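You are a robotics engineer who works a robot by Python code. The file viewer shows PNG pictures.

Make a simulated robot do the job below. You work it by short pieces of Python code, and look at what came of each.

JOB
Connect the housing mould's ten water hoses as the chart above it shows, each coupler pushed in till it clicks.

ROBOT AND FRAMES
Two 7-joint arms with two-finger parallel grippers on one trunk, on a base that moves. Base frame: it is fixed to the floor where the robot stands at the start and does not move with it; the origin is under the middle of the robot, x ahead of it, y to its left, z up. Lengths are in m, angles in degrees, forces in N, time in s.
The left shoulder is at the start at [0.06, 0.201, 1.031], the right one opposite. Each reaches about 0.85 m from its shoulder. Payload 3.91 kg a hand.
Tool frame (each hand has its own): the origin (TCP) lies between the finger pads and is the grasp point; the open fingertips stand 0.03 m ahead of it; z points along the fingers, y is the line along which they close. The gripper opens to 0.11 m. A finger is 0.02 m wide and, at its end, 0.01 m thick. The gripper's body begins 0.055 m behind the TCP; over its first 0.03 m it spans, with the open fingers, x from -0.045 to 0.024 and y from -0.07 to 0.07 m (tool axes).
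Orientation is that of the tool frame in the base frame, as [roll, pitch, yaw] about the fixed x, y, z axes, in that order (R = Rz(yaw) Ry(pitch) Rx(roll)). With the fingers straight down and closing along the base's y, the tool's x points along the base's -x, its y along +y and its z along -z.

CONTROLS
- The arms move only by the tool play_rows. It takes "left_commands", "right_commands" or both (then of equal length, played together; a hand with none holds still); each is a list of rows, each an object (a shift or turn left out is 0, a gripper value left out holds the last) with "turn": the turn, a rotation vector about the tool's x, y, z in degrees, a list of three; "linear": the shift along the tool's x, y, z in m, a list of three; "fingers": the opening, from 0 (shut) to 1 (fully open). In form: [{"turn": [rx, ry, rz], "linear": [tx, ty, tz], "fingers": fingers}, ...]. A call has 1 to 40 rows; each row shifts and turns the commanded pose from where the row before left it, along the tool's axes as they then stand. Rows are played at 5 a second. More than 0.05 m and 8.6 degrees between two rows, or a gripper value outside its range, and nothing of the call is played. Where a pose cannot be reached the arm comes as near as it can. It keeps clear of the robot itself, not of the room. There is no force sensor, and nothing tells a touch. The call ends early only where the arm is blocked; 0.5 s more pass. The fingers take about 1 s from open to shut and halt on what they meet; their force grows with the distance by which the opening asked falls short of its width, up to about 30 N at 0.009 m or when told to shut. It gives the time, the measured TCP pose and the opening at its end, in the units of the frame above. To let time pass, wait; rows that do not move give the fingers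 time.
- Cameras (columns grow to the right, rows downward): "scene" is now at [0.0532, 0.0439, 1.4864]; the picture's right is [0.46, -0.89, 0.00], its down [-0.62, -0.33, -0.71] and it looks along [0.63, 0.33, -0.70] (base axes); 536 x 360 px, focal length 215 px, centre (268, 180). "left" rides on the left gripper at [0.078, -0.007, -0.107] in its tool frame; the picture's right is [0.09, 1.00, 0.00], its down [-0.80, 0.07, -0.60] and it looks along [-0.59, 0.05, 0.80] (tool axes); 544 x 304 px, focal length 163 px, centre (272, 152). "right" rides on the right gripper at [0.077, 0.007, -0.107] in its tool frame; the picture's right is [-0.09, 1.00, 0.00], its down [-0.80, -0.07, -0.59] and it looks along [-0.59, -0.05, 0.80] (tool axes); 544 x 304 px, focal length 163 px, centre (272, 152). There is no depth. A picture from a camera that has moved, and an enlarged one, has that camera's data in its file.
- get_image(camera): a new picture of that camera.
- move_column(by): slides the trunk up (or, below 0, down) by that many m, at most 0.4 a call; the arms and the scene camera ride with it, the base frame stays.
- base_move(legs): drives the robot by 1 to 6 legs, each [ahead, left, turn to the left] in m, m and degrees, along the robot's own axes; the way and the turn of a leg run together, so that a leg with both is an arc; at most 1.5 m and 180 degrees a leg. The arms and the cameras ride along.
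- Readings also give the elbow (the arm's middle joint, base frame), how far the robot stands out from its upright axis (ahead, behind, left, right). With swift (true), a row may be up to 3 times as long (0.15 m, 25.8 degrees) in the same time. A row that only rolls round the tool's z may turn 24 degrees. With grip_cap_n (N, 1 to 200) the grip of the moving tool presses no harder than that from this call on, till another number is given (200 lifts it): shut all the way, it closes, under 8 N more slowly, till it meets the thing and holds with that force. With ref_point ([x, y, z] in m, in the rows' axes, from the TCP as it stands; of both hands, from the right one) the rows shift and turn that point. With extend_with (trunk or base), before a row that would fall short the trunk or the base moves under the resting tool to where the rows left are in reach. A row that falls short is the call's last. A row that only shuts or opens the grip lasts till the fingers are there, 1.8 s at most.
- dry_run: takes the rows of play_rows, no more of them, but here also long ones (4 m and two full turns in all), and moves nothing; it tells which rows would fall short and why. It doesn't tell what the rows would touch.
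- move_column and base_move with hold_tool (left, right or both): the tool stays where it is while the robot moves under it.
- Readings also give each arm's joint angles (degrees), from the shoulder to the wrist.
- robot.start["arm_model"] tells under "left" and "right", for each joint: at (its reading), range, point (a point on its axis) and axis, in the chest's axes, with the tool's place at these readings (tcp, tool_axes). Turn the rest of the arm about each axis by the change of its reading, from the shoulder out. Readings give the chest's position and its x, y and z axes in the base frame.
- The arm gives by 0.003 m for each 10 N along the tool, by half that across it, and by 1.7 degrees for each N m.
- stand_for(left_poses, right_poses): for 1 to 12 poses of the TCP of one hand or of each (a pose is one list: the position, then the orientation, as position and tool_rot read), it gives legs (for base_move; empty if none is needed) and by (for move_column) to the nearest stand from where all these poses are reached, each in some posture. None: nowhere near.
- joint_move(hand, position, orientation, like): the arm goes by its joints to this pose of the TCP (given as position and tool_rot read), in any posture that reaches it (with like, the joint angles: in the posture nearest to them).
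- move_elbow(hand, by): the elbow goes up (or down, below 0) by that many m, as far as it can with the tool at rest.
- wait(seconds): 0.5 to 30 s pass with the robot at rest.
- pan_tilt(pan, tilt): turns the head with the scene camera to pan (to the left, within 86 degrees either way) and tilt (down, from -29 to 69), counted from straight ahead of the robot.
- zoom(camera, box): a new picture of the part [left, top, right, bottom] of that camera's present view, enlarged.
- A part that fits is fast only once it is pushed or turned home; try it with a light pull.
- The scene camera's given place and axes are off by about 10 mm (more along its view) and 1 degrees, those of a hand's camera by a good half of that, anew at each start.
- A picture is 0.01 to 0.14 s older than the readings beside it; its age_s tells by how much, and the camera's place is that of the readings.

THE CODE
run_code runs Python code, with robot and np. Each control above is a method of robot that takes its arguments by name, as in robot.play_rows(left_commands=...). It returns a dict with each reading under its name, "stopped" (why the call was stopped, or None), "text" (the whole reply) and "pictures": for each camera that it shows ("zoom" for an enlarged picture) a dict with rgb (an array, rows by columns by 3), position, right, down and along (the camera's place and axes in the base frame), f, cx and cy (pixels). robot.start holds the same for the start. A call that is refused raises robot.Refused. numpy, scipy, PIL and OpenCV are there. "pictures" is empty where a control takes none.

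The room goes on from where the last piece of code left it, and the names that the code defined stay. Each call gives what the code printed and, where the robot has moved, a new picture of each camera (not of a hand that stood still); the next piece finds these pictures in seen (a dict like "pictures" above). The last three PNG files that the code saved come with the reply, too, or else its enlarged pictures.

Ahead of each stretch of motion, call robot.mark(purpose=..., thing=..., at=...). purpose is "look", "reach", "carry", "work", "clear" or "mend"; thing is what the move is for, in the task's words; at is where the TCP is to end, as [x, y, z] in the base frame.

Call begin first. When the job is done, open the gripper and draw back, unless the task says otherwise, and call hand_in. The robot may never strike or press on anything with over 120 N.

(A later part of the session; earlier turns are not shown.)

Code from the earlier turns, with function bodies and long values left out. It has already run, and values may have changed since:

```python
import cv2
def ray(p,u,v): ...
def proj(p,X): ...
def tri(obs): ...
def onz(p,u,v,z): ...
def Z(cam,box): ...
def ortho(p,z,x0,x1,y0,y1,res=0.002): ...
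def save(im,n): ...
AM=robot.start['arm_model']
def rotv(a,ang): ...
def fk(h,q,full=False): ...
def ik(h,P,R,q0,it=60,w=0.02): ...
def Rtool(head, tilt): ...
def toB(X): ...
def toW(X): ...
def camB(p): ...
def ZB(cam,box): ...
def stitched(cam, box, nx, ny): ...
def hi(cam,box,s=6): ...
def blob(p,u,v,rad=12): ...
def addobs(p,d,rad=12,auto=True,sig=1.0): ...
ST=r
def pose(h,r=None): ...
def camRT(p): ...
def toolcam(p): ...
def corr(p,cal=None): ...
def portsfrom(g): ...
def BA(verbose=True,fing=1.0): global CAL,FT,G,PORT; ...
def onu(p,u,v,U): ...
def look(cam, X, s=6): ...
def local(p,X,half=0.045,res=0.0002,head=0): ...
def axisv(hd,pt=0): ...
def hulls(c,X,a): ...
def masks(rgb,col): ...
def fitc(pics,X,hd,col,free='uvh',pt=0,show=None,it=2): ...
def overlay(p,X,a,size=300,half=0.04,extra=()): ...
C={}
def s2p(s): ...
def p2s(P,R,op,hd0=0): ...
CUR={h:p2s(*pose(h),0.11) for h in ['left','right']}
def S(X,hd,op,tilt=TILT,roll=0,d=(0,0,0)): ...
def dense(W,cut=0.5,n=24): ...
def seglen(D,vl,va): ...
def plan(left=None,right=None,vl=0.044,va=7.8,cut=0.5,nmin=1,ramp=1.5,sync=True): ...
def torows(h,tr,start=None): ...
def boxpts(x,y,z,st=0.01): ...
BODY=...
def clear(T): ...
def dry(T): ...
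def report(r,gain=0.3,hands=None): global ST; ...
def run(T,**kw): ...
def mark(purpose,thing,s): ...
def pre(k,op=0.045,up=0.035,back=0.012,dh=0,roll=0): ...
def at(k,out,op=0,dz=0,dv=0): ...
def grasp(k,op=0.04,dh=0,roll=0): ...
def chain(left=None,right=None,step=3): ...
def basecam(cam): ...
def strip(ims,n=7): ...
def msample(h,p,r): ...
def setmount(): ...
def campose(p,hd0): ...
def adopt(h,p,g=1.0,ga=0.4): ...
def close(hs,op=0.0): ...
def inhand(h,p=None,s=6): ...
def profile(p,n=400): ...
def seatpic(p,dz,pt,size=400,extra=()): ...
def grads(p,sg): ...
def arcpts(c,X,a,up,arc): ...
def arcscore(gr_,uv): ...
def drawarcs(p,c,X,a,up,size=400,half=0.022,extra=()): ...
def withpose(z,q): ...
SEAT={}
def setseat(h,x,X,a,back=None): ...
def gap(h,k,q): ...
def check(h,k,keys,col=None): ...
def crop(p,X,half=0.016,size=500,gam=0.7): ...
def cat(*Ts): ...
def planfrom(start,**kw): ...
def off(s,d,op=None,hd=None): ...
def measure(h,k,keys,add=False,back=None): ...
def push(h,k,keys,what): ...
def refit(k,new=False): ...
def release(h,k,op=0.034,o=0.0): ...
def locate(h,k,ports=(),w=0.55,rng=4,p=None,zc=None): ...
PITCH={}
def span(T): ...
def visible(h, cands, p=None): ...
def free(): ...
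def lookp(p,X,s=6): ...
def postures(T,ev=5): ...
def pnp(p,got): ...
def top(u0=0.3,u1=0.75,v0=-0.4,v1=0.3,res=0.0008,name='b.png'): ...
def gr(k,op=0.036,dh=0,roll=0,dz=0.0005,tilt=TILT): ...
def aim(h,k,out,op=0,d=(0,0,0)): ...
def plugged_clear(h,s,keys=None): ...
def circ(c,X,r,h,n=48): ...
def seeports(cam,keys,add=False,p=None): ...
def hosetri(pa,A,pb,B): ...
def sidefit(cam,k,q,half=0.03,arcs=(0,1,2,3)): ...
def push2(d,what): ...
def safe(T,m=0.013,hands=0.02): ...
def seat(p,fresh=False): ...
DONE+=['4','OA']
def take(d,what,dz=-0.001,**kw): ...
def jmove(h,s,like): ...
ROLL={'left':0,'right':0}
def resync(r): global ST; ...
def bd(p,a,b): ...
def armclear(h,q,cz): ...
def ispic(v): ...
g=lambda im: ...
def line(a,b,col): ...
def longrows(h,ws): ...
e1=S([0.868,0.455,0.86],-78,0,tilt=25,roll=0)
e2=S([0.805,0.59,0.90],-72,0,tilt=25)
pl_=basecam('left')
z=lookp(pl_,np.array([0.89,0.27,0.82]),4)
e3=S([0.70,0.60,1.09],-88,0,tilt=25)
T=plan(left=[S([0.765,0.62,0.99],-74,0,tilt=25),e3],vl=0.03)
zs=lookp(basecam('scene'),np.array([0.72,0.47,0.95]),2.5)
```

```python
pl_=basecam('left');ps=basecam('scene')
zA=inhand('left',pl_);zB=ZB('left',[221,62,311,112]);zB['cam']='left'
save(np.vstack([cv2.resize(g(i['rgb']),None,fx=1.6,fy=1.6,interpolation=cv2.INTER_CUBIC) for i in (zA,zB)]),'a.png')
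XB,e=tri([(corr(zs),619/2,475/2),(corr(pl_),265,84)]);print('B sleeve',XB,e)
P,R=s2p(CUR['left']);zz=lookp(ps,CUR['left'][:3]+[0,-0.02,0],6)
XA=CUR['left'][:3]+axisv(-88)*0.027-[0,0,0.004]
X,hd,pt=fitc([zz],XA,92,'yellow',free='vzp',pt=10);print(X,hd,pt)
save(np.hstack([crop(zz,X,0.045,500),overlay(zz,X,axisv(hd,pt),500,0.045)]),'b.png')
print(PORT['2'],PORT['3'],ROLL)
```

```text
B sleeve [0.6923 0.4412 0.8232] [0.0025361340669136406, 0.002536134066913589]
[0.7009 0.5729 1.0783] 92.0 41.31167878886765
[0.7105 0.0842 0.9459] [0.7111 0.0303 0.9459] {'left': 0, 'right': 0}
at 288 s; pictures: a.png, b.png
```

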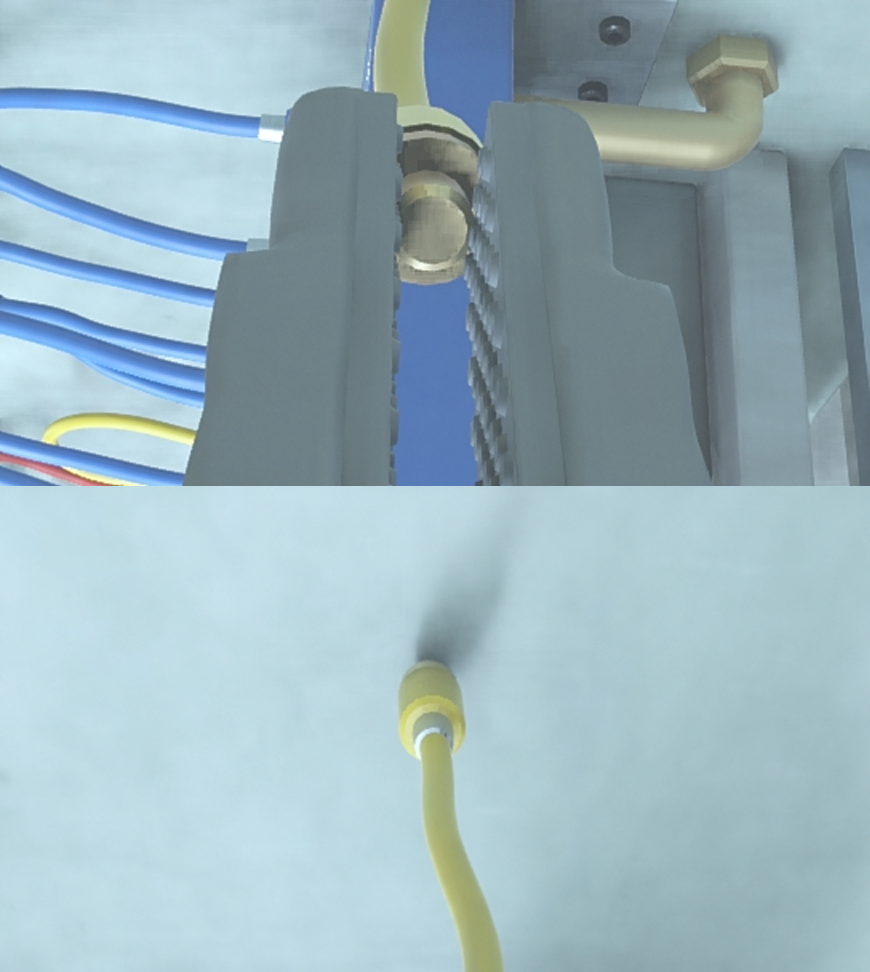

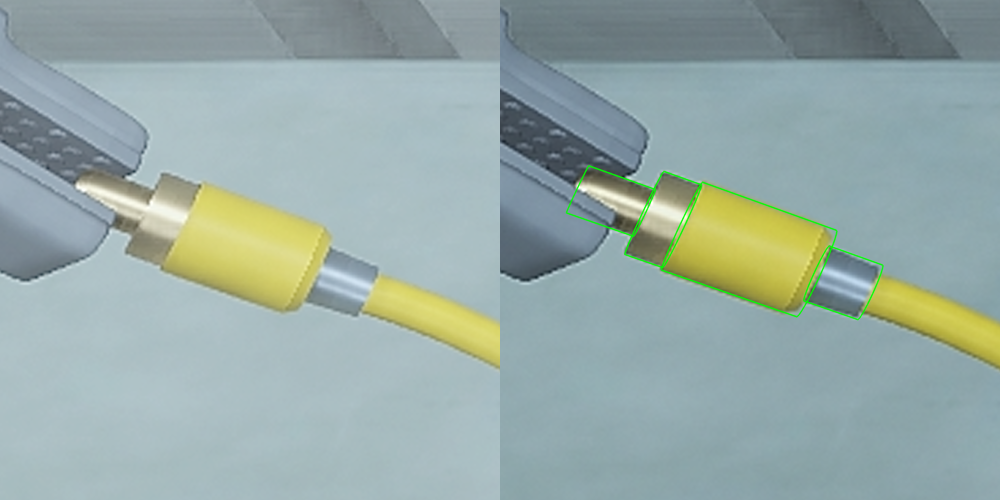

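```python
Rp=[S([0.43,0.0,0.95],-40,0.04),S([0.43,0.15,0.808],-90,0),S([0.5,0.08,0.93],-40,0),S([0.695,0.03,0.946],0,0),S([0.58,0.1,1.03],45,0),S([0.54,0.19,0.99],80,0),S([0.695,0.084,0.946],0,0)]
Lp=[S([0.43,0.30,1.1],-90,0,tilt=25),S([0.43,0.465,0.81],-90,0,tilt=25),S([0.54,0.22,0.99],-100,0,tilt=25)]
for cz in ([0.003,0.08,1.136],[0.04,0.12,1.136],[0.003,0.18,1.136]):
    cz=np.array(cz);print(cz)
    for h,Ps in (('right',Rp),('left',Lp)):
        q=np.array(ST[h+'_joint angles']);prev=off(CUR[h],cz-toB(ST['chest position']))
        for s in Ps:
            for f in np.linspace(0,1,9)[1:]:
                P,R=s2p(prev+(s-prev)*f);q,e=ik(h,P-cz,R,q,30)
            prev=s;pts=fk(h,q,True)[2]+cz
            print(' ',h,s[:4].round(2),q.round(0),'elb',pts[3].round(2),'wr',pts[5].round(2),round(e*1000,1))
print(AM['right']['range'])
```

```text
[0.003 0.08  1.136]
  right [  0.43   0.     0.95 -40.  ] [-11.  50.  29. 117. -86.  69. 140.] elb [ 0.32 -0.15  1.36] wr [0.34 0.08 1.15] 0.0
  right [  0.43   0.15   0.81 -90.  ] [-27.  91.  25.  63. -64.  86. 167.] elb [0.36 0.03 1.18] wr [0.43 0.27 1.  ] 0.0
  right [  0.5    0.08   0.93 -40.  ] [-18.  63.  27.  94. -84.  72. 131.] elb [ 0.35 -0.09  1.31] wr [0.41 0.16 1.13] 0.0
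  right [0.7  0.03 0.95 0.  ] [  1.  66.  32.  70. -85.  48.  62.] elb [ 0.37 -0.17  1.26] wr [0.57 0.03 1.14] 0.1
  right [ 0.58  0.1   1.03 45.  ] [ 12.  55.  52.  89. -70.  46.  18.] elb [ 0.33 -0.24  1.3 ] wr [0.49 0.01 1.23] 0.0
  right [ 0.54  0.19  0.99 80.  ] [  9.  72.  60.  80. -63.  53. -21.] elb [ 0.38 -0.21  1.22] wr [0.52 0.07 1.19] 0.0
  right [0.7  0.08 0.95 0.  ] [ -6.  70.  30.  64. -82.  50.  64.] elb [ 0.38 -0.13  1.26] wr [0.57 0.08 1.14] 0.1
  left [  0.43   0.3    1.1  -90.  ] [ 36.  17.  35.  99.  -5.  67. -90.] elb [0.14 0.45 1.42] wr [0.43 0.4  1.31] 0.0
  left [  0.43   0.46   0.81 -90.  ] [  54.   53.   22.   86.  -19.   48. -116.] elb [0.22 0.56 1.25] wr [0.43 0.56 1.02] 0.0
  left [   0.54    0.22    0.99 -100.  ] [ 18.  47.  27.  80. -17.  62. -88.] elb [0.3  0.43 1.33] wr [0.56 0.31 1.2 ] 0.0
[0.04  0.12  1.136]
  right [  0.43   0.     0.95 -40.  ] [ -3.  47.  35. 128. -90.  71. 145.] elb [ 0.34 -0.15  1.36] wr [0.34 0.08 1.15] 0.0
  right [  0.43   0.15   0.81 -90.  ] [-34.  82.  10.  79. -52.  71. 170.] elb [0.38 0.08 1.24] wr [0.43 0.27 1.  ] 0.0
  right [  0.5    0.08   0.93 -40.  ] [-28.  54.  10. 106. -77.  58. 135.] elb [ 0.34 -0.03  1.37] wr [0.41 0.16 1.13] 0.0
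  right [0.7  0.03 0.95 0.  ] [ -3.  56.  15.  83. -77.  35.  66.] elb [ 0.38 -0.13  1.32] wr [0.57 0.03 1.14] 0.2
  right [ 0.58  0.1   1.03 45.  ] [ 13.  43.  42. 100. -59.  35.  14.] elb [ 0.32 -0.21  1.35] wr [0.49 0.01 1.23] 0.0
  right [ 0.54  0.19  0.99 80.  ] [ 13.  61.  53.  93. -55.  45. -22.] elb [ 0.39 -0.2   1.27] wr [0.52 0.07 1.19] 0.0
  right [0.7  0.08 0.95 0.  ] [-11.  59.  12.  79. -73.  36.  69.] elb [ 0.38 -0.09  1.32] wr [0.57 0.08 1.14] 0.1
  left [  0.43   0.3    1.1  -90.  ] [ 36.  12.  38. 108.  -3.  62. -87.] elb [0.15 0.47 1.43] wr [0.43 0.4  1.31] 0.0
  left [  0.43   0.46   0.81 -90.  ] [  54.   50.   22.   98.  -20.   39. -113.] elb [0.25 0.59 1.27] wr [0.43 0.56 1.02] 0.0
  left [   0.54    0.22    0.99 -100.  ] [ 15.  43.  27.  90. -16.  55. -83.] elb [0.32 0.46 1.35] wr [0.56 0.31 1.2 ] 0.0
[0.003 0.18  1.136]
  right [  0.43   0.     0.95 -40.  ] [ -4.  38.  18. 127. -92.  56. 135.] elb [ 0.27 -0.1   1.39] wr [0.34 0.08 1.15] 0.1
  right [  0.43   0.15   0.81 -90.  ] [-19.  80.  18.  83. -66.  75. 170.] elb [0.38 0.06 1.23] wr [0.43 0.27 1.  ] 0.0
  right [  0.5    0.08   0.93 -40.  ] [-10.  53.  20. 106. -87.  62. 130.] elb [ 0.33 -0.05  1.34] wr [0.41 0.16 1.13] 0.0
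  right [0.7  0.03 0.95 0.  ] [ 10.  59.  28.  75. -79.  39.  54.] elb [ 0.35 -0.13  1.28] wr [0.57 0.03 1.14] 0.2
  right [ 0.58  0.1   1.03 45.  ] [ 26.  48.  53.  94. -60.  42.   2.] elb [ 0.29 -0.2   1.31] wr [0.49 0.01 1.23] 0.0
  right [ 0.54  0.19  0.99 80.  ] [ 23.  64.  61.  88. -56.  53. -31.] elb [ 0.34 -0.18  1.23] wr [0.52 0.07 1.19] 0.0
  right [0.7  0.08 0.95 0.  ] [  2.  61.  24.  73. -78.  41.  58.] elb [ 0.36 -0.09  1.29] wr [0.57 0.08 1.14] 0.1
  left [  0.43   0.3    1.1  -90.  ] [ 23.  21.  38. 103.  -9.  60. -73.] elb [0.17 0.53 1.42] wr [0.43 0.4  1.31] 0.0
  left [  0.43   0.46   0.81 -90.  ] [  46.   53.   23.   98.  -24.   36. -102.] elb [0.25 0.63 1.26] wr [0.43 0.56 1.02] 0.0
  left [   0.54    0.22    0.99 -100.  ] [  7.  52.  28.  79. -19.  58. -76.] elb [0.33 0.48 1.32] wr [0.56 0.31 1.2 ] 0.0
[[-129.0, 129.0], [-84.0, 118.0], [-147.0, 147.0], [2.0, 152.0], [-164.0, 164.0], [-115.0, 115.0], [-172.0, 172.0]]
at 288 s; pictures: none, as the robot has not moved
```

```python
robot.mark(purpose='carry',thing='yellow hose 2-3',at=[float(x) for x in toW(s2p(off(CUR['left'],[-0.27,-0.15,0]))[0]).round(4)])
keepR=CUR['right'].copy()
r=robot.base_move(legs=[[-0.27,-0.15,0]],hold_tool='right');resync(r);print(r['left_opening'],r['right_joint angles'],r['left_joint angles'],r['clock'])
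ps=basecam('scene');zz=lookp(ps,CUR['left'][:3]+[0,-0.02,0],6)
XA=CUR['left'][:3]+axisv(-88)*0.027-[0,0,0.012]
save(crop(zz,XA,0.045,500),'b.png')
zA=inhand('left');save(cv2.resize(g(zA['rgb']),None,fx=1.6,fy=1.6,interpolation=cv2.INTER_CUBIC),'a.png')
```

```text
None chest [0.0023 0.0305 1.1356] [0.0146, 0.3322, 13.4] [-0.581, 0.009] {'left': array([  0.43 ,   0.447,   1.092, -88.05 ,  24.9  ,  -0.   ,   0.   ]), 'right': array([ 0.59 , -0.299,  1.105,  0.103, 32.3  ,  0.085,  0.036])}
0.0079 [-23.9, 27.2, -45.9, 90.8, 17.7, 33.5, -29.9] [52.5, 24.2, 28.8, 77.1, -6.8, 82.9, -113.0] 294.6
at 295 s; pictures: scene, left, b.png, a.png
```

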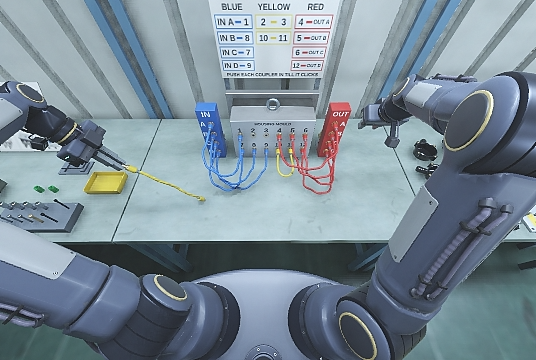

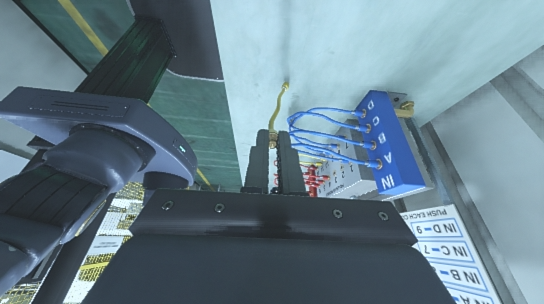

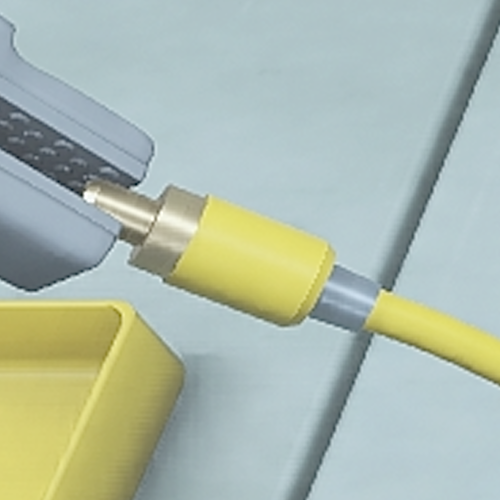

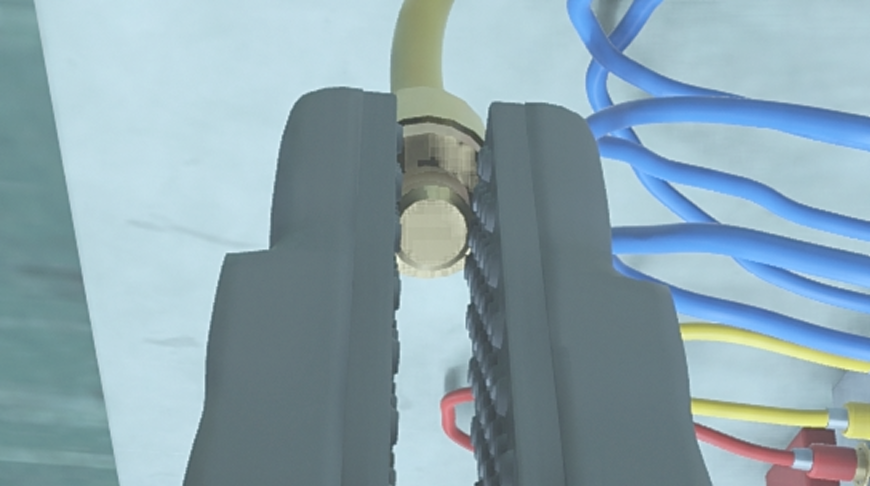

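```python
L=lambda x,hd:S(x,hd,0,tilt=25)
e4=L([0.36,0.328,0.811],-72)
mark('carry','yellow hose 2-3',e4)
T1=plan(left=[L([0.405,0.39,1.115],-88),L([0.395,0.22,1.115],-80),L([0.408,0.165,1.10],-72)],vl=0.03,cut=0.5)
T2=planfrom({'left':T1['left'][-1]},left=[L([0.398,0.205,1.04],-72),L([0.385,0.25,0.98],-72),L([0.368,0.305,0.89],-72),e4],vl=0.03)
T=cat(T1,T2);safe(T,0.02);postures(T,6);r=run(T)
top(0.28,0.76,-0.2,0.45,0.0007,'b.png')
zA=inhand('left');save(cv2.resize(g(zA['rgb']),None,fx=1.6,fy=1.6,interpolation=cv2.INTER_CUBIC),'a.png')
```

```text
rows 25 clear {}
every row is in reach
left 5 [  0.4    0.31   1.11 -84.17] [ 47.  10.  34. 100.  -0.  70. -98.] elb [0.1  0.38 1.44] 0.0
left 11 [  0.41   0.16   1.1  -72.  ] [ 29.  11.  40. 113.  -6.  51. -60.] elb [0.12 0.38 1.44] 0.0
left 17 [  0.38   0.25   0.98 -72.  ] [ 44.  21.  32. 122.  -9.  34. -80.] elb [0.15 0.42 1.4 ] 0.0
left 23 [  0.36   0.33   0.82 -72.  ] [ 55.  44.  21. 116. -21.  20. -94.] elb [0.2 0.5 1.3] 0.0
left 24 [  0.36   0.33   0.81 -72.  ] [ 56.  46.  21. 115. -21.  19. -95.] elb [0.2  0.5  1.29] 0.2
left at [0.36  0.328 0.811] [-72.  25.   0.] err mm [ 0.4 -0.3  0.7] deg [-0.2 -0.   0. ] open 0.0079 q [55.6, 45.3, 20.9, 115.6, -21.5, 18.9, -94.3]
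t 300.6 chest [0.0026 0.0304 1.1356] stopped None
at 301 s; pictures: scene, left, b.png, a.png
```

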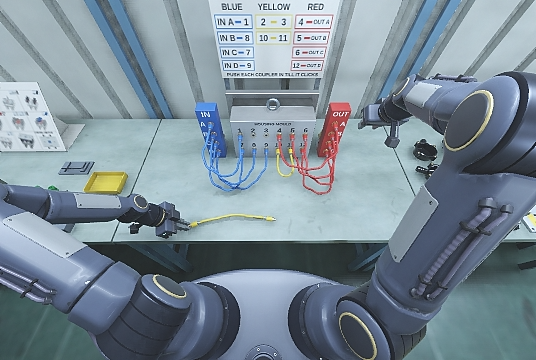

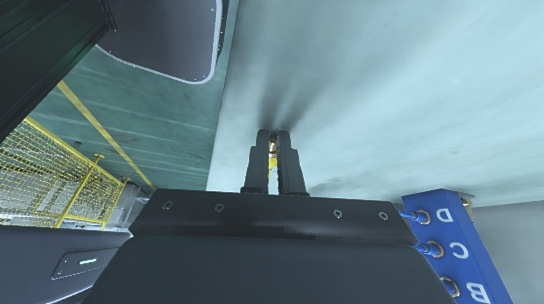

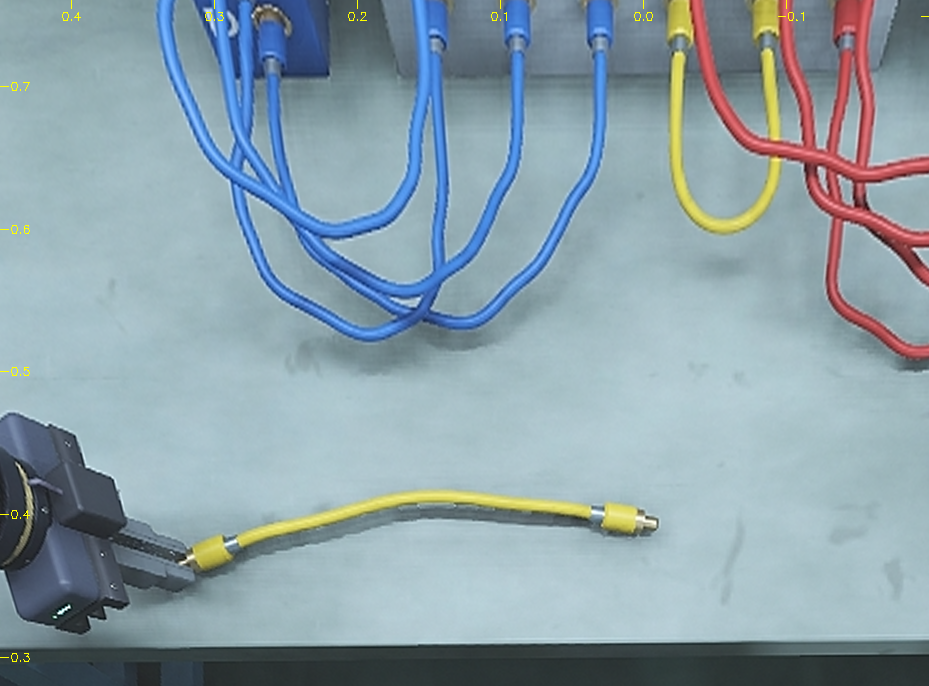

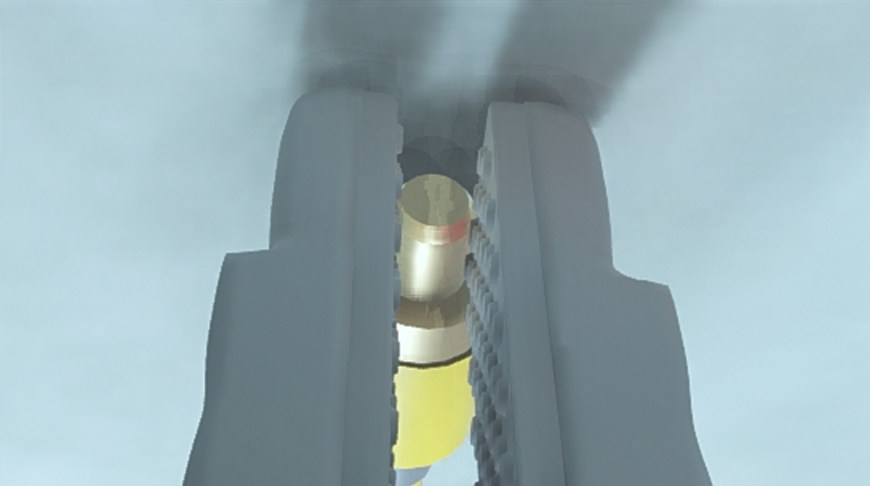

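```python
C['yB']=('yellow',np.array([0.396,0.016,0.8088]),-97)
save(refit('yB',True),'a.png')
for dh in (0,6):
    T=plan(right=[S([0.47,-0.08,0.98],-55,0.04),pre('yB',dh=dh)])
    T_=cat(T,planfrom({'right':T['right'][-1]},right=[gr('yB',dh=dh)],nmin=3))
    dry(T_);postures(T_,4)
```

```text
yB [0.397  0.0171 0.8088] -100.0
rows 18 clear {'r-table': (0.049, 17)}
every row is in reach
right 3 [  0.54  -0.2    1.05 -24.  ] [-57.  44. -68. 108.  18.  21.  11.] elb [ 0.19 -0.07  1.43] 0.2
right 7 [  0.48  -0.09   0.98 -53.66] [-75.  76. -73. 107.  33.  38.  52.] elb [0.15 0.1  1.32] 0.1
right 11 [  0.43  -0.01   0.89 -83.33] [-79.  96. -70.  92.  41.  62.  90.] elb [0.13 0.15 1.21] 0.0
right 15 [   0.4     0.03    0.84 -100.02] [-76. 104. -67.  82.  47.  72. 111.] elb [0.14 0.16 1.17] 0.1
right 17 [   0.4     0.02    0.81 -100.02] [-75. 107. -66.  83.  48.  69. 111.] elb [0.14 0.16 1.15] 0.1
rows 17 clear {'r-table': (0.049, 16)}
every row is in reach
right 3 [  0.54  -0.2    1.05 -24.37] [-57.  44. -68. 108.  18.  21.  12.] elb [ 0.19 -0.07  1.43] 0.2
right 7 [  0.47  -0.09   0.97 -54.49] [-76.  77. -73. 107.  33.  39.  54.] elb [0.14 0.1  1.31] 0.1
right 11 [  0.42   0.     0.88 -84.6 ] [-79.  99. -69.  91.  43.  63.  94.] elb [0.12 0.15 1.2 ] 0.0
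right 15 [  0.4    0.02   0.82 -94.02] [-78. 106. -65.  85.  47.  66. 106.] elb [0.13 0.16 1.16] 0.0
right 16 [  0.4    0.02   0.81 -94.02] [-77. 106. -65.  85.  48.  66. 106.] elb [0.13 0.16 1.16] 0.1
at 301 s; pictures: scene, a.png
```

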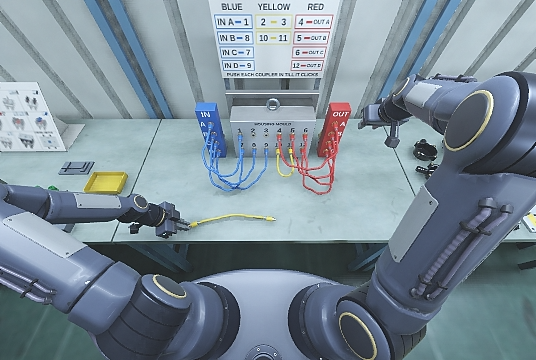

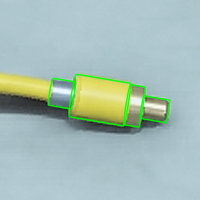

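```python
cz=toB(ST['chest position'])
def family(h,s,q0,steps=range(-70,50,12)):
    P,R=s2p(s);out=[]
    for t in steps:
        q=np.array(q0,float)
        for it in range(12):
            q[2]=t;q,e=ik(h,P-cz,R,q,20)
        pts=fk(h,q,True)[2]+cz;print(q.round(0),'elb',pts[3].round(2),round(e*1000,1));out.append(q)
    return out
_=family('right',gr('yB',dh=4),[-50,95,-20,82,0,70,140])
print();_=family('right',S([0.695,0.03,0.946],0,0),[-20,55,-10,75,-40,25,30])
print();_=family('right',S([0.54,0.19,0.99],80,0),[-10,55,20,80,-40,35,-30])
```

```text
[-78. 109. -68.  84.  51.  69. 106.] elb [0.13 0.16 1.14] 0.0
[-72.  99. -56.  84.  35.  61. 115.] elb [0.16 0.15 1.19] 0.0
[-66.  92. -45.  84.  18.  56. 126.] elb [0.2  0.12 1.23] 0.1
[-59.  86. -34.  84.   1.  54. 138.] elb [0.23 0.09 1.26] 0.0
[-51.  82. -22.  84. -15.  56. 150.] elb [0.27 0.06 1.27] 0.0
[-43.  79. -11.  84. -31.  59. 160.] elb [0.3  0.02 1.27] 0.1
[-34.  78.   1.  84. -44.  65. 168.] elb [ 0.34 -0.02  1.26] 0.1
[-33.  78.   2.  84. -45.  65. 169.] elb [ 0.34 -0.02  1.26] 0.1
[-31.  79.   6.  84. -49.  67. 171.] elb [ 0.35 -0.03  1.26] 0.0
[-31.  79.   5.  84. -48.  67. 171.] elb [ 0.34 -0.03  1.26] 0.0

[-48.  84. -66.  64.  56.  37.  -7.] elb [0.28 0.05 1.26] 0.0
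[-45.  78. -54.  64.  37.  31.   2.] elb [0.3  0.02 1.28] 0.0
[-41.  74. -43.  64.  17.  28.  14.] elb [ 0.31 -0.01  1.3 ] 0.0
[-36.  70. -32.  64.  -3.  27.  26.] elb [ 0.32 -0.03  1.31] 0.0
[-31.  68. -21.  64. -21.  29.  38.] elb [ 0.33 -0.06  1.31] 0.0
[-26.  66. -10.  64. -39.  32.  48.] elb [ 0.34 -0.09  1.31] 0.0
[-20.  66.   2.  64. -54.  36.  56.] elb [ 0.35 -0.12  1.3 ] 0.0
[-13.  67.  14.  64. -67.  41.  60.] elb [ 0.36 -0.15  1.29] 0.0
[ -8.  69.  26.  64. -79.  47.  63.] elb [ 0.37 -0.17  1.26] 0.0
[ -2.  72.  38.  64. -89.  54.  64.] elb [ 0.38 -0.2   1.24] 0.0

[-61.  81. -69.  74.  88.  70. -94.] elb [0.22 0.08 1.29] 0.1
[-57.  74. -57.  74.  77.  62. -93.] elb [0.24 0.05 1.32] 0.1
[-52.  68. -45.  74.  65.  54. -90.] elb [0.25 0.02 1.34] 0.1
[-47.  64. -33.  74.  53.  48. -85.] elb [ 0.27 -0.02  1.35] 0.1
[-40.  61. -21.  74.  39.  43. -78.] elb [ 0.29 -0.05  1.36] 0.1
[-33.  59.  -9.  74.  24.  39. -69.] elb [ 0.3  -0.08  1.35] 0.2
[-26.  59.   3.  74.   8.  38. -59.] elb [ 0.32 -0.11  1.34] 0.1
[-20.  60.  15.  74.  -8.  37. -49.] elb [ 0.34 -0.14  1.33] 0.1
[-13.  62.  26.  74. -24.  39. -39.] elb [ 0.35 -0.16  1.31] 0.0
[ -7.  65.  38.  74. -39.  43. -30.] elb [ 0.37 -0.18  1.28] 0.0
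at 301 s; pictures: none, as the robot has not moved
```

```python
hv=pre('yB',op=0.036,up=0.05,back=0.015,dh=3)
P,R=s2p(hv);q=np.array([-48,78,-18,86,-20,57,152.])
q1,e=ik('right',P-cz,R,q,60);print(q1.round(0),e)
q0=np.array(ST['right_joint angles']);tr=[]
for f in np.linspace(0,1,13):
    P_,R_,pts,_=fk('right',q0+(q1-q0)*f,True);s=p2s(P_+cz,R_,0.036,-50);tr.append(s);B_=BODY@R_.T+P_+cz
    print(s[:6].round(2),'low',B_[:,2].min().round(3),'elb',(pts[3]+cz).round(2))
print(clear({'right':np.array(tr)}))
```

```text
[-50.  75. -18.  83. -19.  63. 152.] 4.055442682218526e-05
[ 0.59 -0.3   1.1   0.2  32.34  0.27] low 1.146 elb [ 0.2  -0.22  1.44]
[ 0.59 -0.25  1.08 -5.82 27.08  5.05] low 1.134 elb [ 0.22 -0.2   1.43]
[  0.59  -0.21   1.06 -13.    21.3    7.77] low 1.115 elb [ 0.23 -0.18  1.43]
[  0.58  -0.17   1.04 -20.95  15.68   8.34] low 1.096 elb [ 0.25 -0.16  1.42]
[  0.57  -0.13   1.01 -29.28  10.97   6.95] low 1.078 elb [ 0.26 -0.14  1.41]
[  0.55  -0.1    0.99 -37.7    7.8    4.08] low 1.062 elb [ 0.26 -0.12  1.4 ]
[  0.53  -0.07   0.97 -46.13   6.6    0.38] low 1.046 elb [ 0.27 -0.1   1.39]
[  0.51  -0.04   0.95 -54.67   7.49  -3.38] low 1.02 elb [ 0.28 -0.07  1.38]
[  0.49  -0.02   0.93 -63.43  10.41  -6.41] low 0.995 elb [ 0.28 -0.05  1.37]
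[  0.47  -0.     0.91 -72.38  15.    -8.01] low 0.97 elb [ 0.28 -0.03  1.35]
[  0.44   0.01   0.89 -81.25  20.64  -7.6 ] low 0.948 elb [ 0.28 -0.01  1.34]
[  0.42   0.02   0.87 -89.59  26.56  -4.92] low 0.928 elb [0.27 0.01 1.32]
[  0.4    0.03   0.86 -97.02  32.     0.  ] low 0.901 elb [0.27 0.03 1.3 ]
{}
at 301 s; pictures: none, as the robot has not moved
```

```python
mark('reach','yellow hose 2-3, coupler for port 3',gr('yB'))
r=jmove('right',hv,q1)
p,im=locate('right','yB');save(im,'a.png')
print(C['yB'],PITCH['yB'])
```

```text
right at [0.3996 0.0319 0.8588] [-97.  32.   0.] err mm [ 0.6  1.7 -0.3] deg [-0.3  0.   0.1] open 0.0363 q [-51.8, 75.4, -20.2, 83.4, -16.9, 62.5, 150.8]
t 304.8 chest [0.0012 0.0312 1.136 ] stopped None
yB along,side,head,pitch [ 6.1 -1.7  5.2 -7. ] score 12.0 -> [0.395  0.0147 0.8114]
right adopt [-0.1  1.2  1.3] [-0.24  0.05  0.04]
('yellow', array([0.395 , 0.0147, 0.8114]), np.float64(-94.7774629211803)) -7.012972449443788
at 305 s; pictures: scene, right, a.png
```

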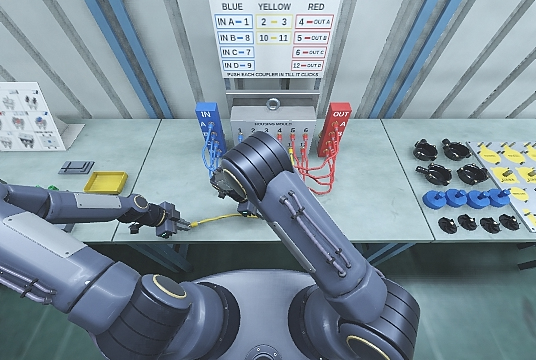

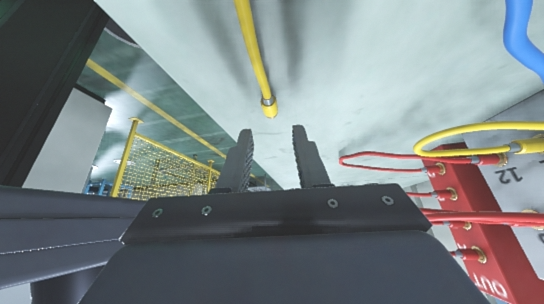

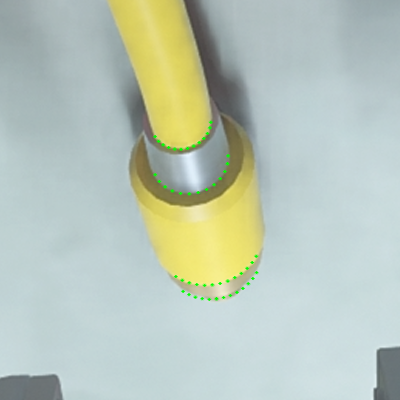

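```python
print(take({'right':'yB'},'yellow hose 2-3, coupler for port 3',dz=-0.002,right=dict(tilt=27)))
print(SEAT['right'])
```

```text
right at [0.395  0.0147 0.8094] [-94.8  27.    0. ] err mm [ 0.7 -0.3 -0.7] deg [-0.1  0.1  0. ] open 0.0153 q [-48.5, 77.7, -19.6, 88.8, -19.0, 49.3, 150.6]
t 306.9 chest [0.0012 0.0311 1.136 ] stopped None
right seat [ 0.96 -3.19 -0.13 -0.03]
True
(array([ 0.0005, -0.0002,  0.0242]), array([-0.8173, -0.0004,  0.5763]), np.float64(-3.1879080103383926))
at 307 s; pictures: scene, right, seat.png
```

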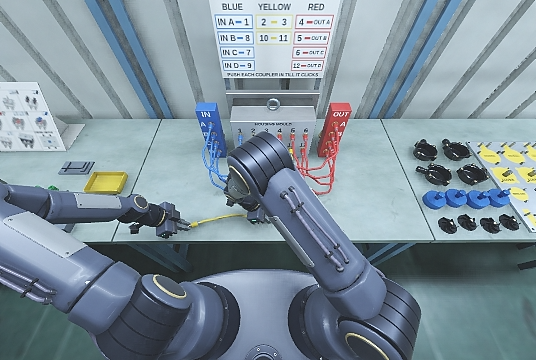

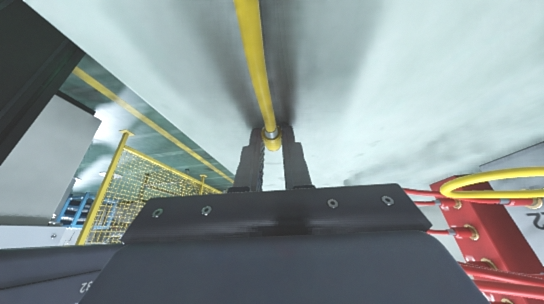

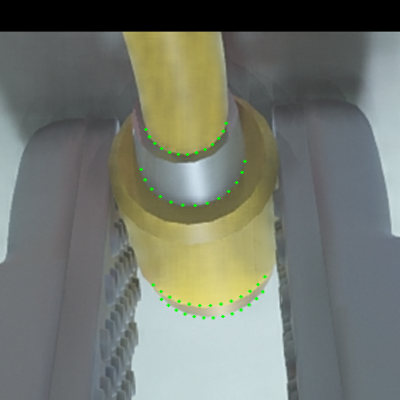

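```python
def slack(T):
    out=[]
    for a,b in zip(T['left'],T['right']):
        da=axisv(a[3]);db=-axisv(b[3]);A=a[:3]+da*0.047;B=b[:3]+db*0.02;ch=np.linalg.norm(A-B)
        t=np.linspace(0,1,40)[:,None];k=ch*0.36
        Z_=(1-t)**3*A+3*(1-t)**2*t*(A+da*k)+3*(1-t)*t**2*(B+db*k)+t**3*B
        out.append(np.linalg.norm(np.diff(Z_,axis=0),axis=1).sum())
    return np.round(out,3)
ROLL['right']=0;tg=aim('right','3',0.024);print(tg)
Rw=[S([0.405,0.025,0.89],-85,0,tilt=30),S([0.49,0.03,0.975],-42,0,tilt=34),off(tg,[-0.055,0,0.012]),tg]
Lw=[L([0.365,0.32,0.895],-75),L([0.41,0.28,0.99],-84),L([0.51,0.225,1.0],-101),L([0.56,0.215,0.995],-105)]
T=plan(left=Lw,right=Rw,vl=0.035,va=7)
print(slack(T));dry(T);postures(T,5)
print(slack({'left':[Lw[-1]],'right':[aim('right','3',-0.0075)]}))
```

```text
[ 0.6697  0.03    0.9451  0.6674 35.1879  0.      0.    ]
[0.249 0.241 0.232 0.224 0.218 0.214 0.21  0.207 0.204 0.202 0.201 0.2   0.2   0.201 0.203 0.204 0.204]
rows 17 clear {}
every row is in reach
left 4 [  0.38   0.31   0.93 -78.18] [ 53.  29.  32. 116. -15.  37. -93.] elb [0.16 0.46 1.37] 0.0
left 9 [  0.43   0.27   0.99 -87.24] [ 43.  29.  35. 106. -15.  51. -90.] elb [0.18 0.44 1.37] 0.0
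left 14 [   0.52    0.22    1.   -101.68] [ 28.  45.  35.  81. -21.  66. -92.] elb [0.27 0.42 1.32] 0.0
left 16 [   0.56    0.22    1.   -105.  ] [ 24.  52.  35.  70. -23.  73. -94.] elb [0.3 0.4 1.3] 0.0
right 4 [  0.44   0.03   0.92 -69.74] [-54.  65. -20.  91. -31.  56. 133.] elb [0.24 0.01 1.36] 0.0
right 9 [  0.51   0.03   0.97 -35.02] [-51.  57. -20.  94. -49.  44. 110.] elb [ 0.24 -0.03  1.38] 0.0
right 14 [ 0.63  0.03  0.95 -0.55] [-32.  58. -12.  85. -61.  24.  75.] elb [ 0.3  -0.09  1.36] 0.0
right 16 [0.67 0.03 0.95 0.67] [-25.  63.  -7.  74. -58.  27.  65.] elb [ 0.33 -0.1   1.33] 0.0
[0.225]
at 307 s; pictures: scene
```

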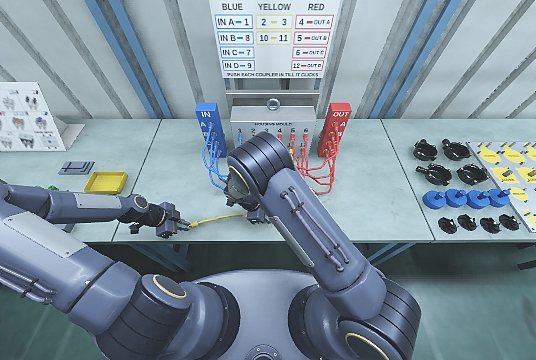

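```python
Lw=[L([0.363,0.325,0.895],-75),L([0.405,0.29,0.985],-84),L([0.50,0.235,0.995],-101),L([0.55,0.224,0.99],-105)]
T=plan(left=Lw,right=Rw,vl=0.035,va=7)
print(slack(T),slack({'left':[Lw[-1]],'right':[aim('right','3',-0.0075)]}))
mark('carry','yellow hose 2-3, coupler for port 3',tg)
safe(T);r=run(T)
ks=visible('right',list(PORT));print(ks)
q,H,im=measure('right','3',ks);save(im,'a.png')
zA=inhand('left');save(cv2.resize(g(zA['rgb']),None,fx=1.6,fy=1.6,interpolation=cv2.INTER_CUBIC),'b.png')
```

```text
[0.249 0.244 0.236 0.23  0.225 0.222 0.219 0.216 0.214 0.213 0.212 0.212 0.213 0.214 0.216 0.216 0.216] [0.239]
rows 17 clear {}
every row is in reach
left at [0.55  0.224 0.99 ] [-105.   25.    0.] err mm [-0.4 -0.3 -0.7] deg [ 0.2 -0.1 -0.1] open 0.0079 q [25.5, 49.8, 34.4, 73.1, -22.9, 70.8, -94.8]
right at [0.6697 0.03   0.9451] [ 0.7 35.2  0. ] err mm [ 0.9  0.5 -1.2] deg [ 0.   0.  -0.1] open 0.0152 q [-26.4, 62.6, -8.5, 75.0, -56.9, 26.2, 65.7]
t 311.2 chest [0.0018 0.0302 1.137 ] stopped None
['1', '7', '8', '9', '10', '5', '11', '6', '12', 'ID', 'OD', 'IC', 'OC', 'IB', 'OB', 'IA', 'OA']
1 [ 2.9 -1.2] 3.9; 7 [0.2 1. ] 2.2; 8 [0.4 1.2] 2.8; 9 [-1.4  3.4] 1.9; 10 [0.8 1.5] 4.3; 5 [1.3 1.5] 4.2; 11 [0.9 1.7] 4.2; 6 [1.5 1.6] 4.1; 12 [1.1 1.9] 3.6; ID [-2.   3.7] 0.9; OD [2.  2.3] 2.7; IC [0.5 0.6] 4.6; OC [2.3 1.9] 3.0; IB [0.5 0.6] 4.7; OB [2.6 1.5] 4.4; IA [0.6 0.6] 4.4; OA [2.9 1.2] 4.9; 
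pnp right [-0.2 -0.8 -0.7] [ 0.1  -0.14  0.14] res 9.2
drop 1
pnp right [-0.  -0.9 -0.7] [ 0.09 -0.16  0.13] res 9.0
drop ID
pnp right [ 0.1 -1.2 -0.7] [-0.   -0.18  0.14] res 6.1
drop 9
pnp right [-0.1 -1.2 -0.6] [-0.02 -0.15  0.14] res 0.6
seat [ 0.52 -4.02 -0.09 -0.19]
right adopt [-0.2 -1.  -1.8] [-0.09  0.1  -0.11]
right 3 sleeve vs home mm (in,left,up) [-24.4  -0.9  -2.1] ang [-0.1  3.3 -0.1]
at 311 s; pictures: scene, right, left, a.png, b.png
```

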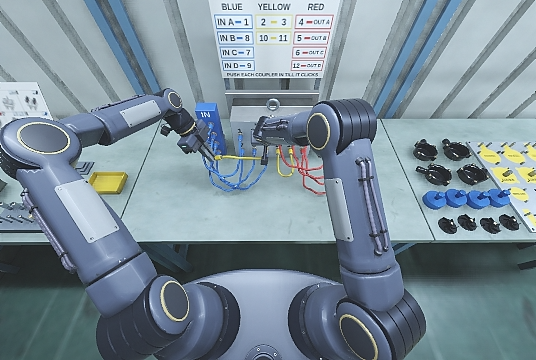

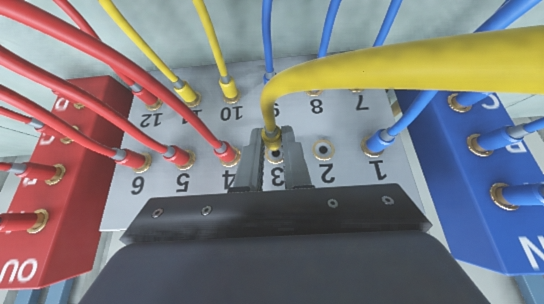

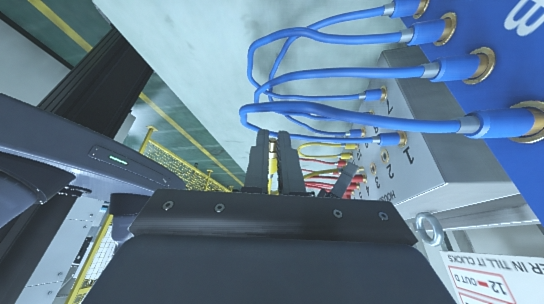

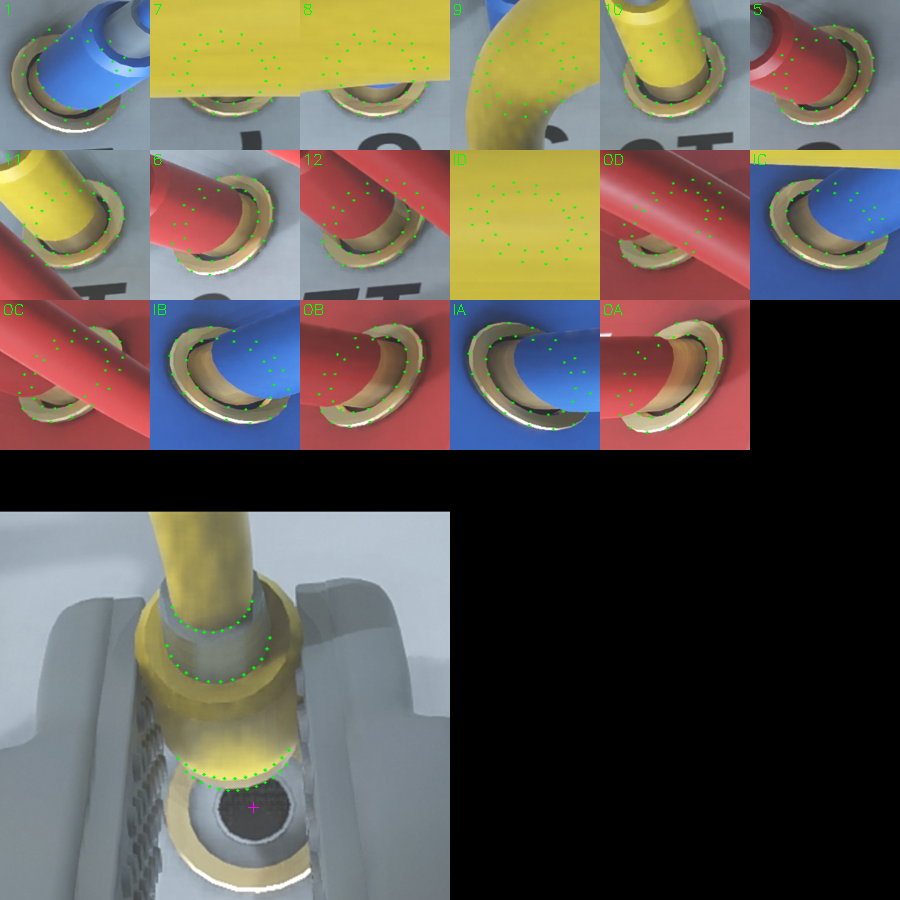

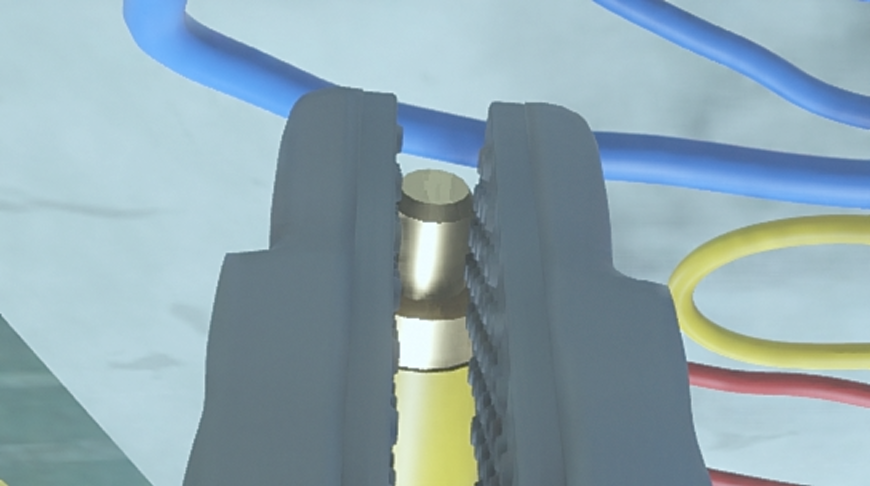

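```python
refs=['10','5','11','6','12','IC','IB','OB','IA','OA']
Q=push2({'right':('3',refs)},'yellow hose 2-3, coupler in port 3')
zA=inhand('left');save(cv2.resize(g(zA['rgb']),None,fx=1.6,fy=1.6,interpolation=cv2.INTER_CUBIC),'b.png')
zs=lookp(basecam('scene'),np.array([0.6,0.13,0.98]),5);save(cv2.resize(g(zs['rgb']),None,fx=2,fy=2,interpolation=cv2.INTER_CUBIC),'c.png')
```

```text
right at [0.6909 0.0302 0.9455] [ 0.7 36.   0. ] err mm [4.7 0.3 0.1] deg [-0.   0.2  0. ] open 0.0152 q [-23.2, 64.9, -4.7, 69.0, -58.0, 28.7, 63.0]
t 313.3 chest [0.0043 0.0308 1.1369] stopped None
10 [0.3 1.1] 4.1; 5 [0.8 0.9] 4.2; 11 [0.5 1.1] 4.1; 6 [1.  0.8] 4.1; 12 [0.7 1.1] 3.6; IC [-0.7  0.9] 4.7; IB [-0.8  0.8] 4.7; OB [2.  0.5] 4.7; IA [-1.   0.6] 3.0; OA [2.4 0.1] 2.8; 
pnp right [ 0.3 -0.9 -0.9] [-0.07 -0.09  0.01] res 0.7
seat [ 0.86 -3.81 -0.09  0.09]
right 3 sleeve vs home mm (in,left,up) [ 2.  -0.  -0.1] ang [-0.   4.3 -0. ]
at 313 s; pictures: scene, right, a.png, b.png, c.png
```

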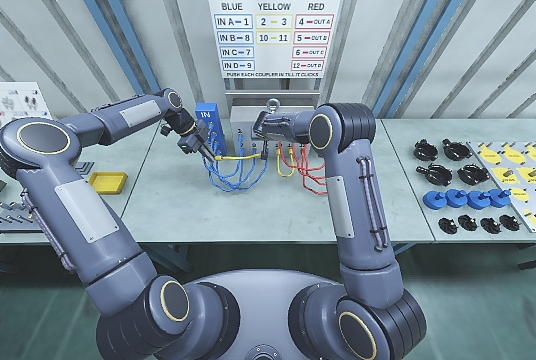

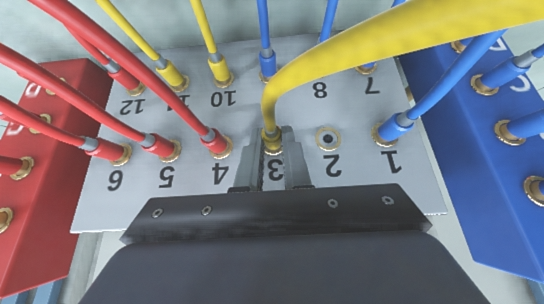

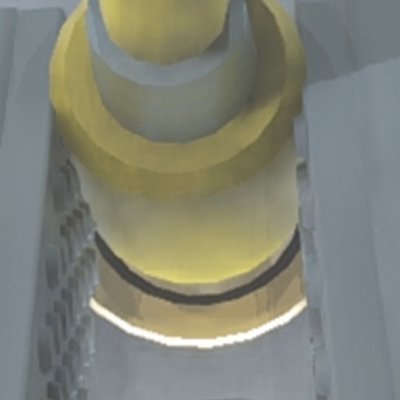

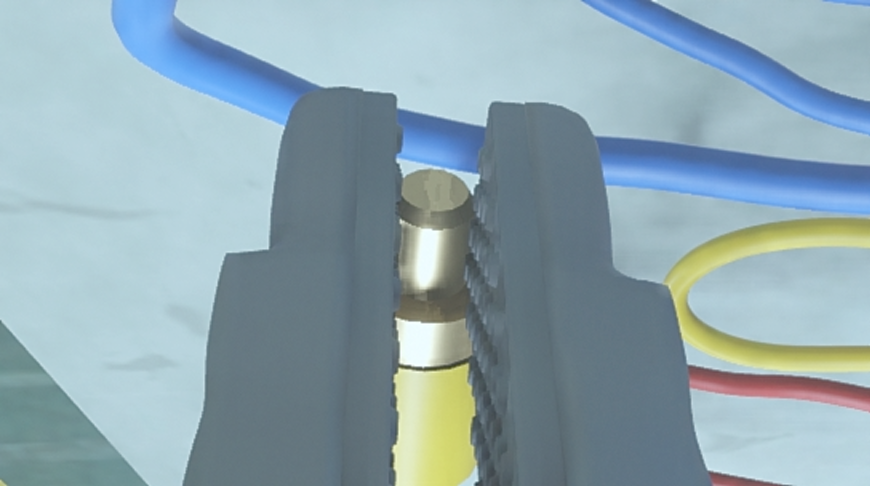

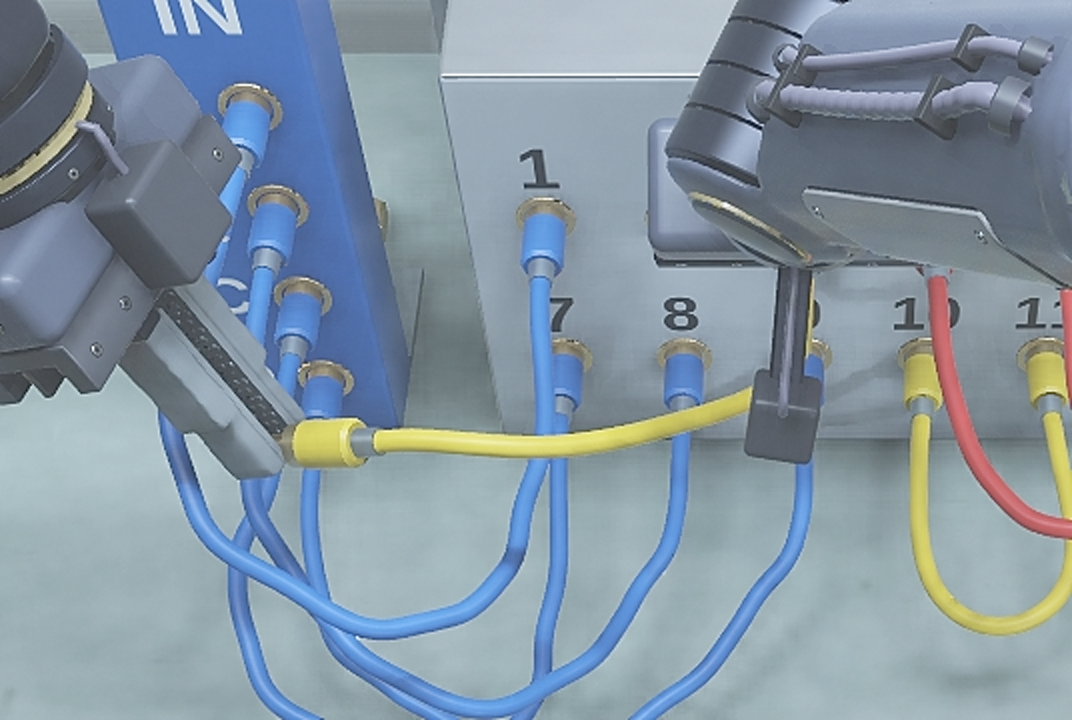

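```python
DONE.append('3') if isinstance(DONE,list) else DONE.add('3')
sL=CUR['left'].copy();XA=sL[:3]+axisv(-105)*0.028+[0,0,0.005]
ps=basecam('scene');zz=lookp(ps,XA,6)
# in-hand fit from the left camera (tool frame): tip-face centre, collar rim, sleeve joint
ct=corr(toolcam(zA));PL,RL=s2p(sL)
def model(x):
    tip=np.array([x[0],0,x[1]])/1000;an=np.radians(25+x[2]);d=np.array([-np.cos(an),0,np.sin(an)]);up=np.array([-np.sin(an),0,-np.cos(an)])
    return tip,d,up
obs=np.array([190,169.5,211,319,367])/1.6
def res(x):
    tip,d,up=model(x)
    pts=[tip,tip-up*0.0036,tip+up*0.0036,tip+d*0.011+up*0.008,tip+d*0.017+up*0.0083]
    return np.r_[proj(ct,np.array(pts))[:,1]-obs,(x[0]+1)*0.7]
from scipy.optimize import least_squares
f=least_squares(res,[-1,24,-10]);tip,d,up=model(f.x);print(f.x.round(1),f.fun.round(1))
XA=PL+RL@(tip+d*0.028);aA=-(RL@d);print('sleeve',XA,'nose pitch',np.degrees(np.arcsin(aA[2])))
save(np.hstack([crop(zz,XA,0.04,500),overlay(zz,XA,aA,500,0.04)]),'a.png')
```

```text
[ -2.7  30.1 -21.7] [-0.4 -0.3 -0.5  1.5 -0.4 -1.2]
sleeve [0.5417 0.1932 0.997 ] nose pitch -21.65722121383595
at 313 s; pictures: a.png
```

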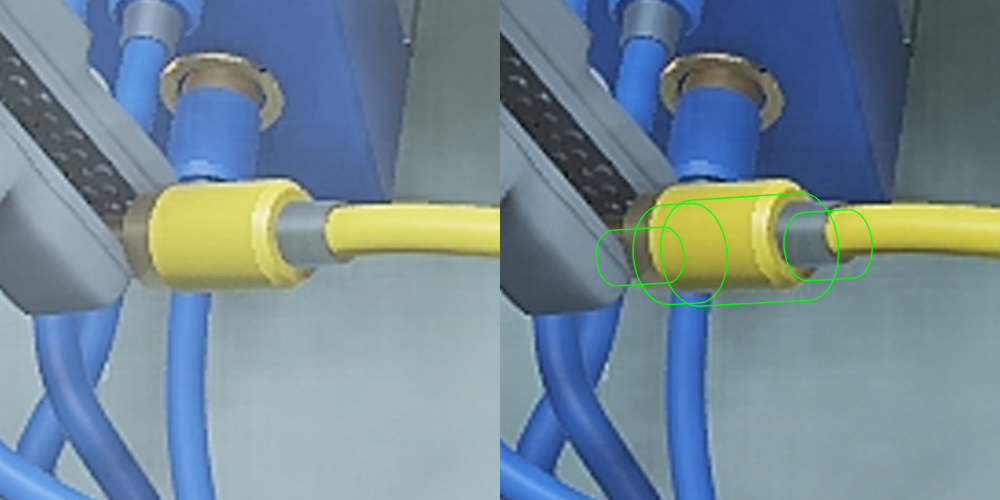

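```python
q_,e_=Q['right'];print(e_)
rel=release('right','3',o=-0.002+0.0004);print(rel,CUR['right'])
pv=S([0.531,0.178,1.06],78,0.036,tilt=30)
L2=S([0.545,0.245,1.012],-102,0,tilt=40)
T1={'right':rel}
T2=planfrom({'right':rel[-1]},right=[off(rel[-1],[-0.035,0,0.06]),S([0.60,0.08,1.07],30,0.036,tilt=31),pv],left=[L2,L2,L2],sync=False)
T=cat(T1,T2);dry(T);postures(T,5)
print(slack({'left':[L2],'right':[aim('right','3',0)]}))
```

```text
[ 0.002  -0.     -0.0001]
[[ 0.6955  0.0302  0.9455  0.6674 36.0218  0.      0.    ]
 [ 0.6955  0.0302  0.9455  0.6674 36.0218  0.      0.034 ]] [ 0.6909  0.0302  0.9455  0.6674 36.0218  0.      0.    ]
rows 15 clear {'r-mould': (0.028, 1)}
every row is in reach
right 4 [0.65 0.04 1.02 8.46] [-23.  52.   2.  80. -55.  33.  53.] elb [ 0.31 -0.14  1.37] 0.1
right 9 [ 0.58  0.11  1.07 45.94] [-11.  49.  28.  81. -44.  41.   8.] elb [ 0.31 -0.2   1.36] 0.0
right 14 [ 0.53  0.18  1.06 78.  ] [ -8.  58.  43.  74. -40.  51. -24.] elb [ 0.35 -0.2   1.32] 0.0
left 4 [   0.55    0.23    0.99 -104.41] [ 28.  50.  36.  72. -21.  72. -97.] elb [0.29 0.42 1.3 ] 0.1
left 9 [   0.55    0.24    1.   -103.11] [  32.   51.   38.   70.  -16.   75. -100.] elb [0.29 0.43 1.29] 0.1
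left 14 [   0.55    0.24    1.01 -102.  ] [  35.   52.   40.   68.  -12.   78. -102.] elb [0.28 0.45 1.28] 0.0
[0.257]
at 313 s; pictures: scene
```

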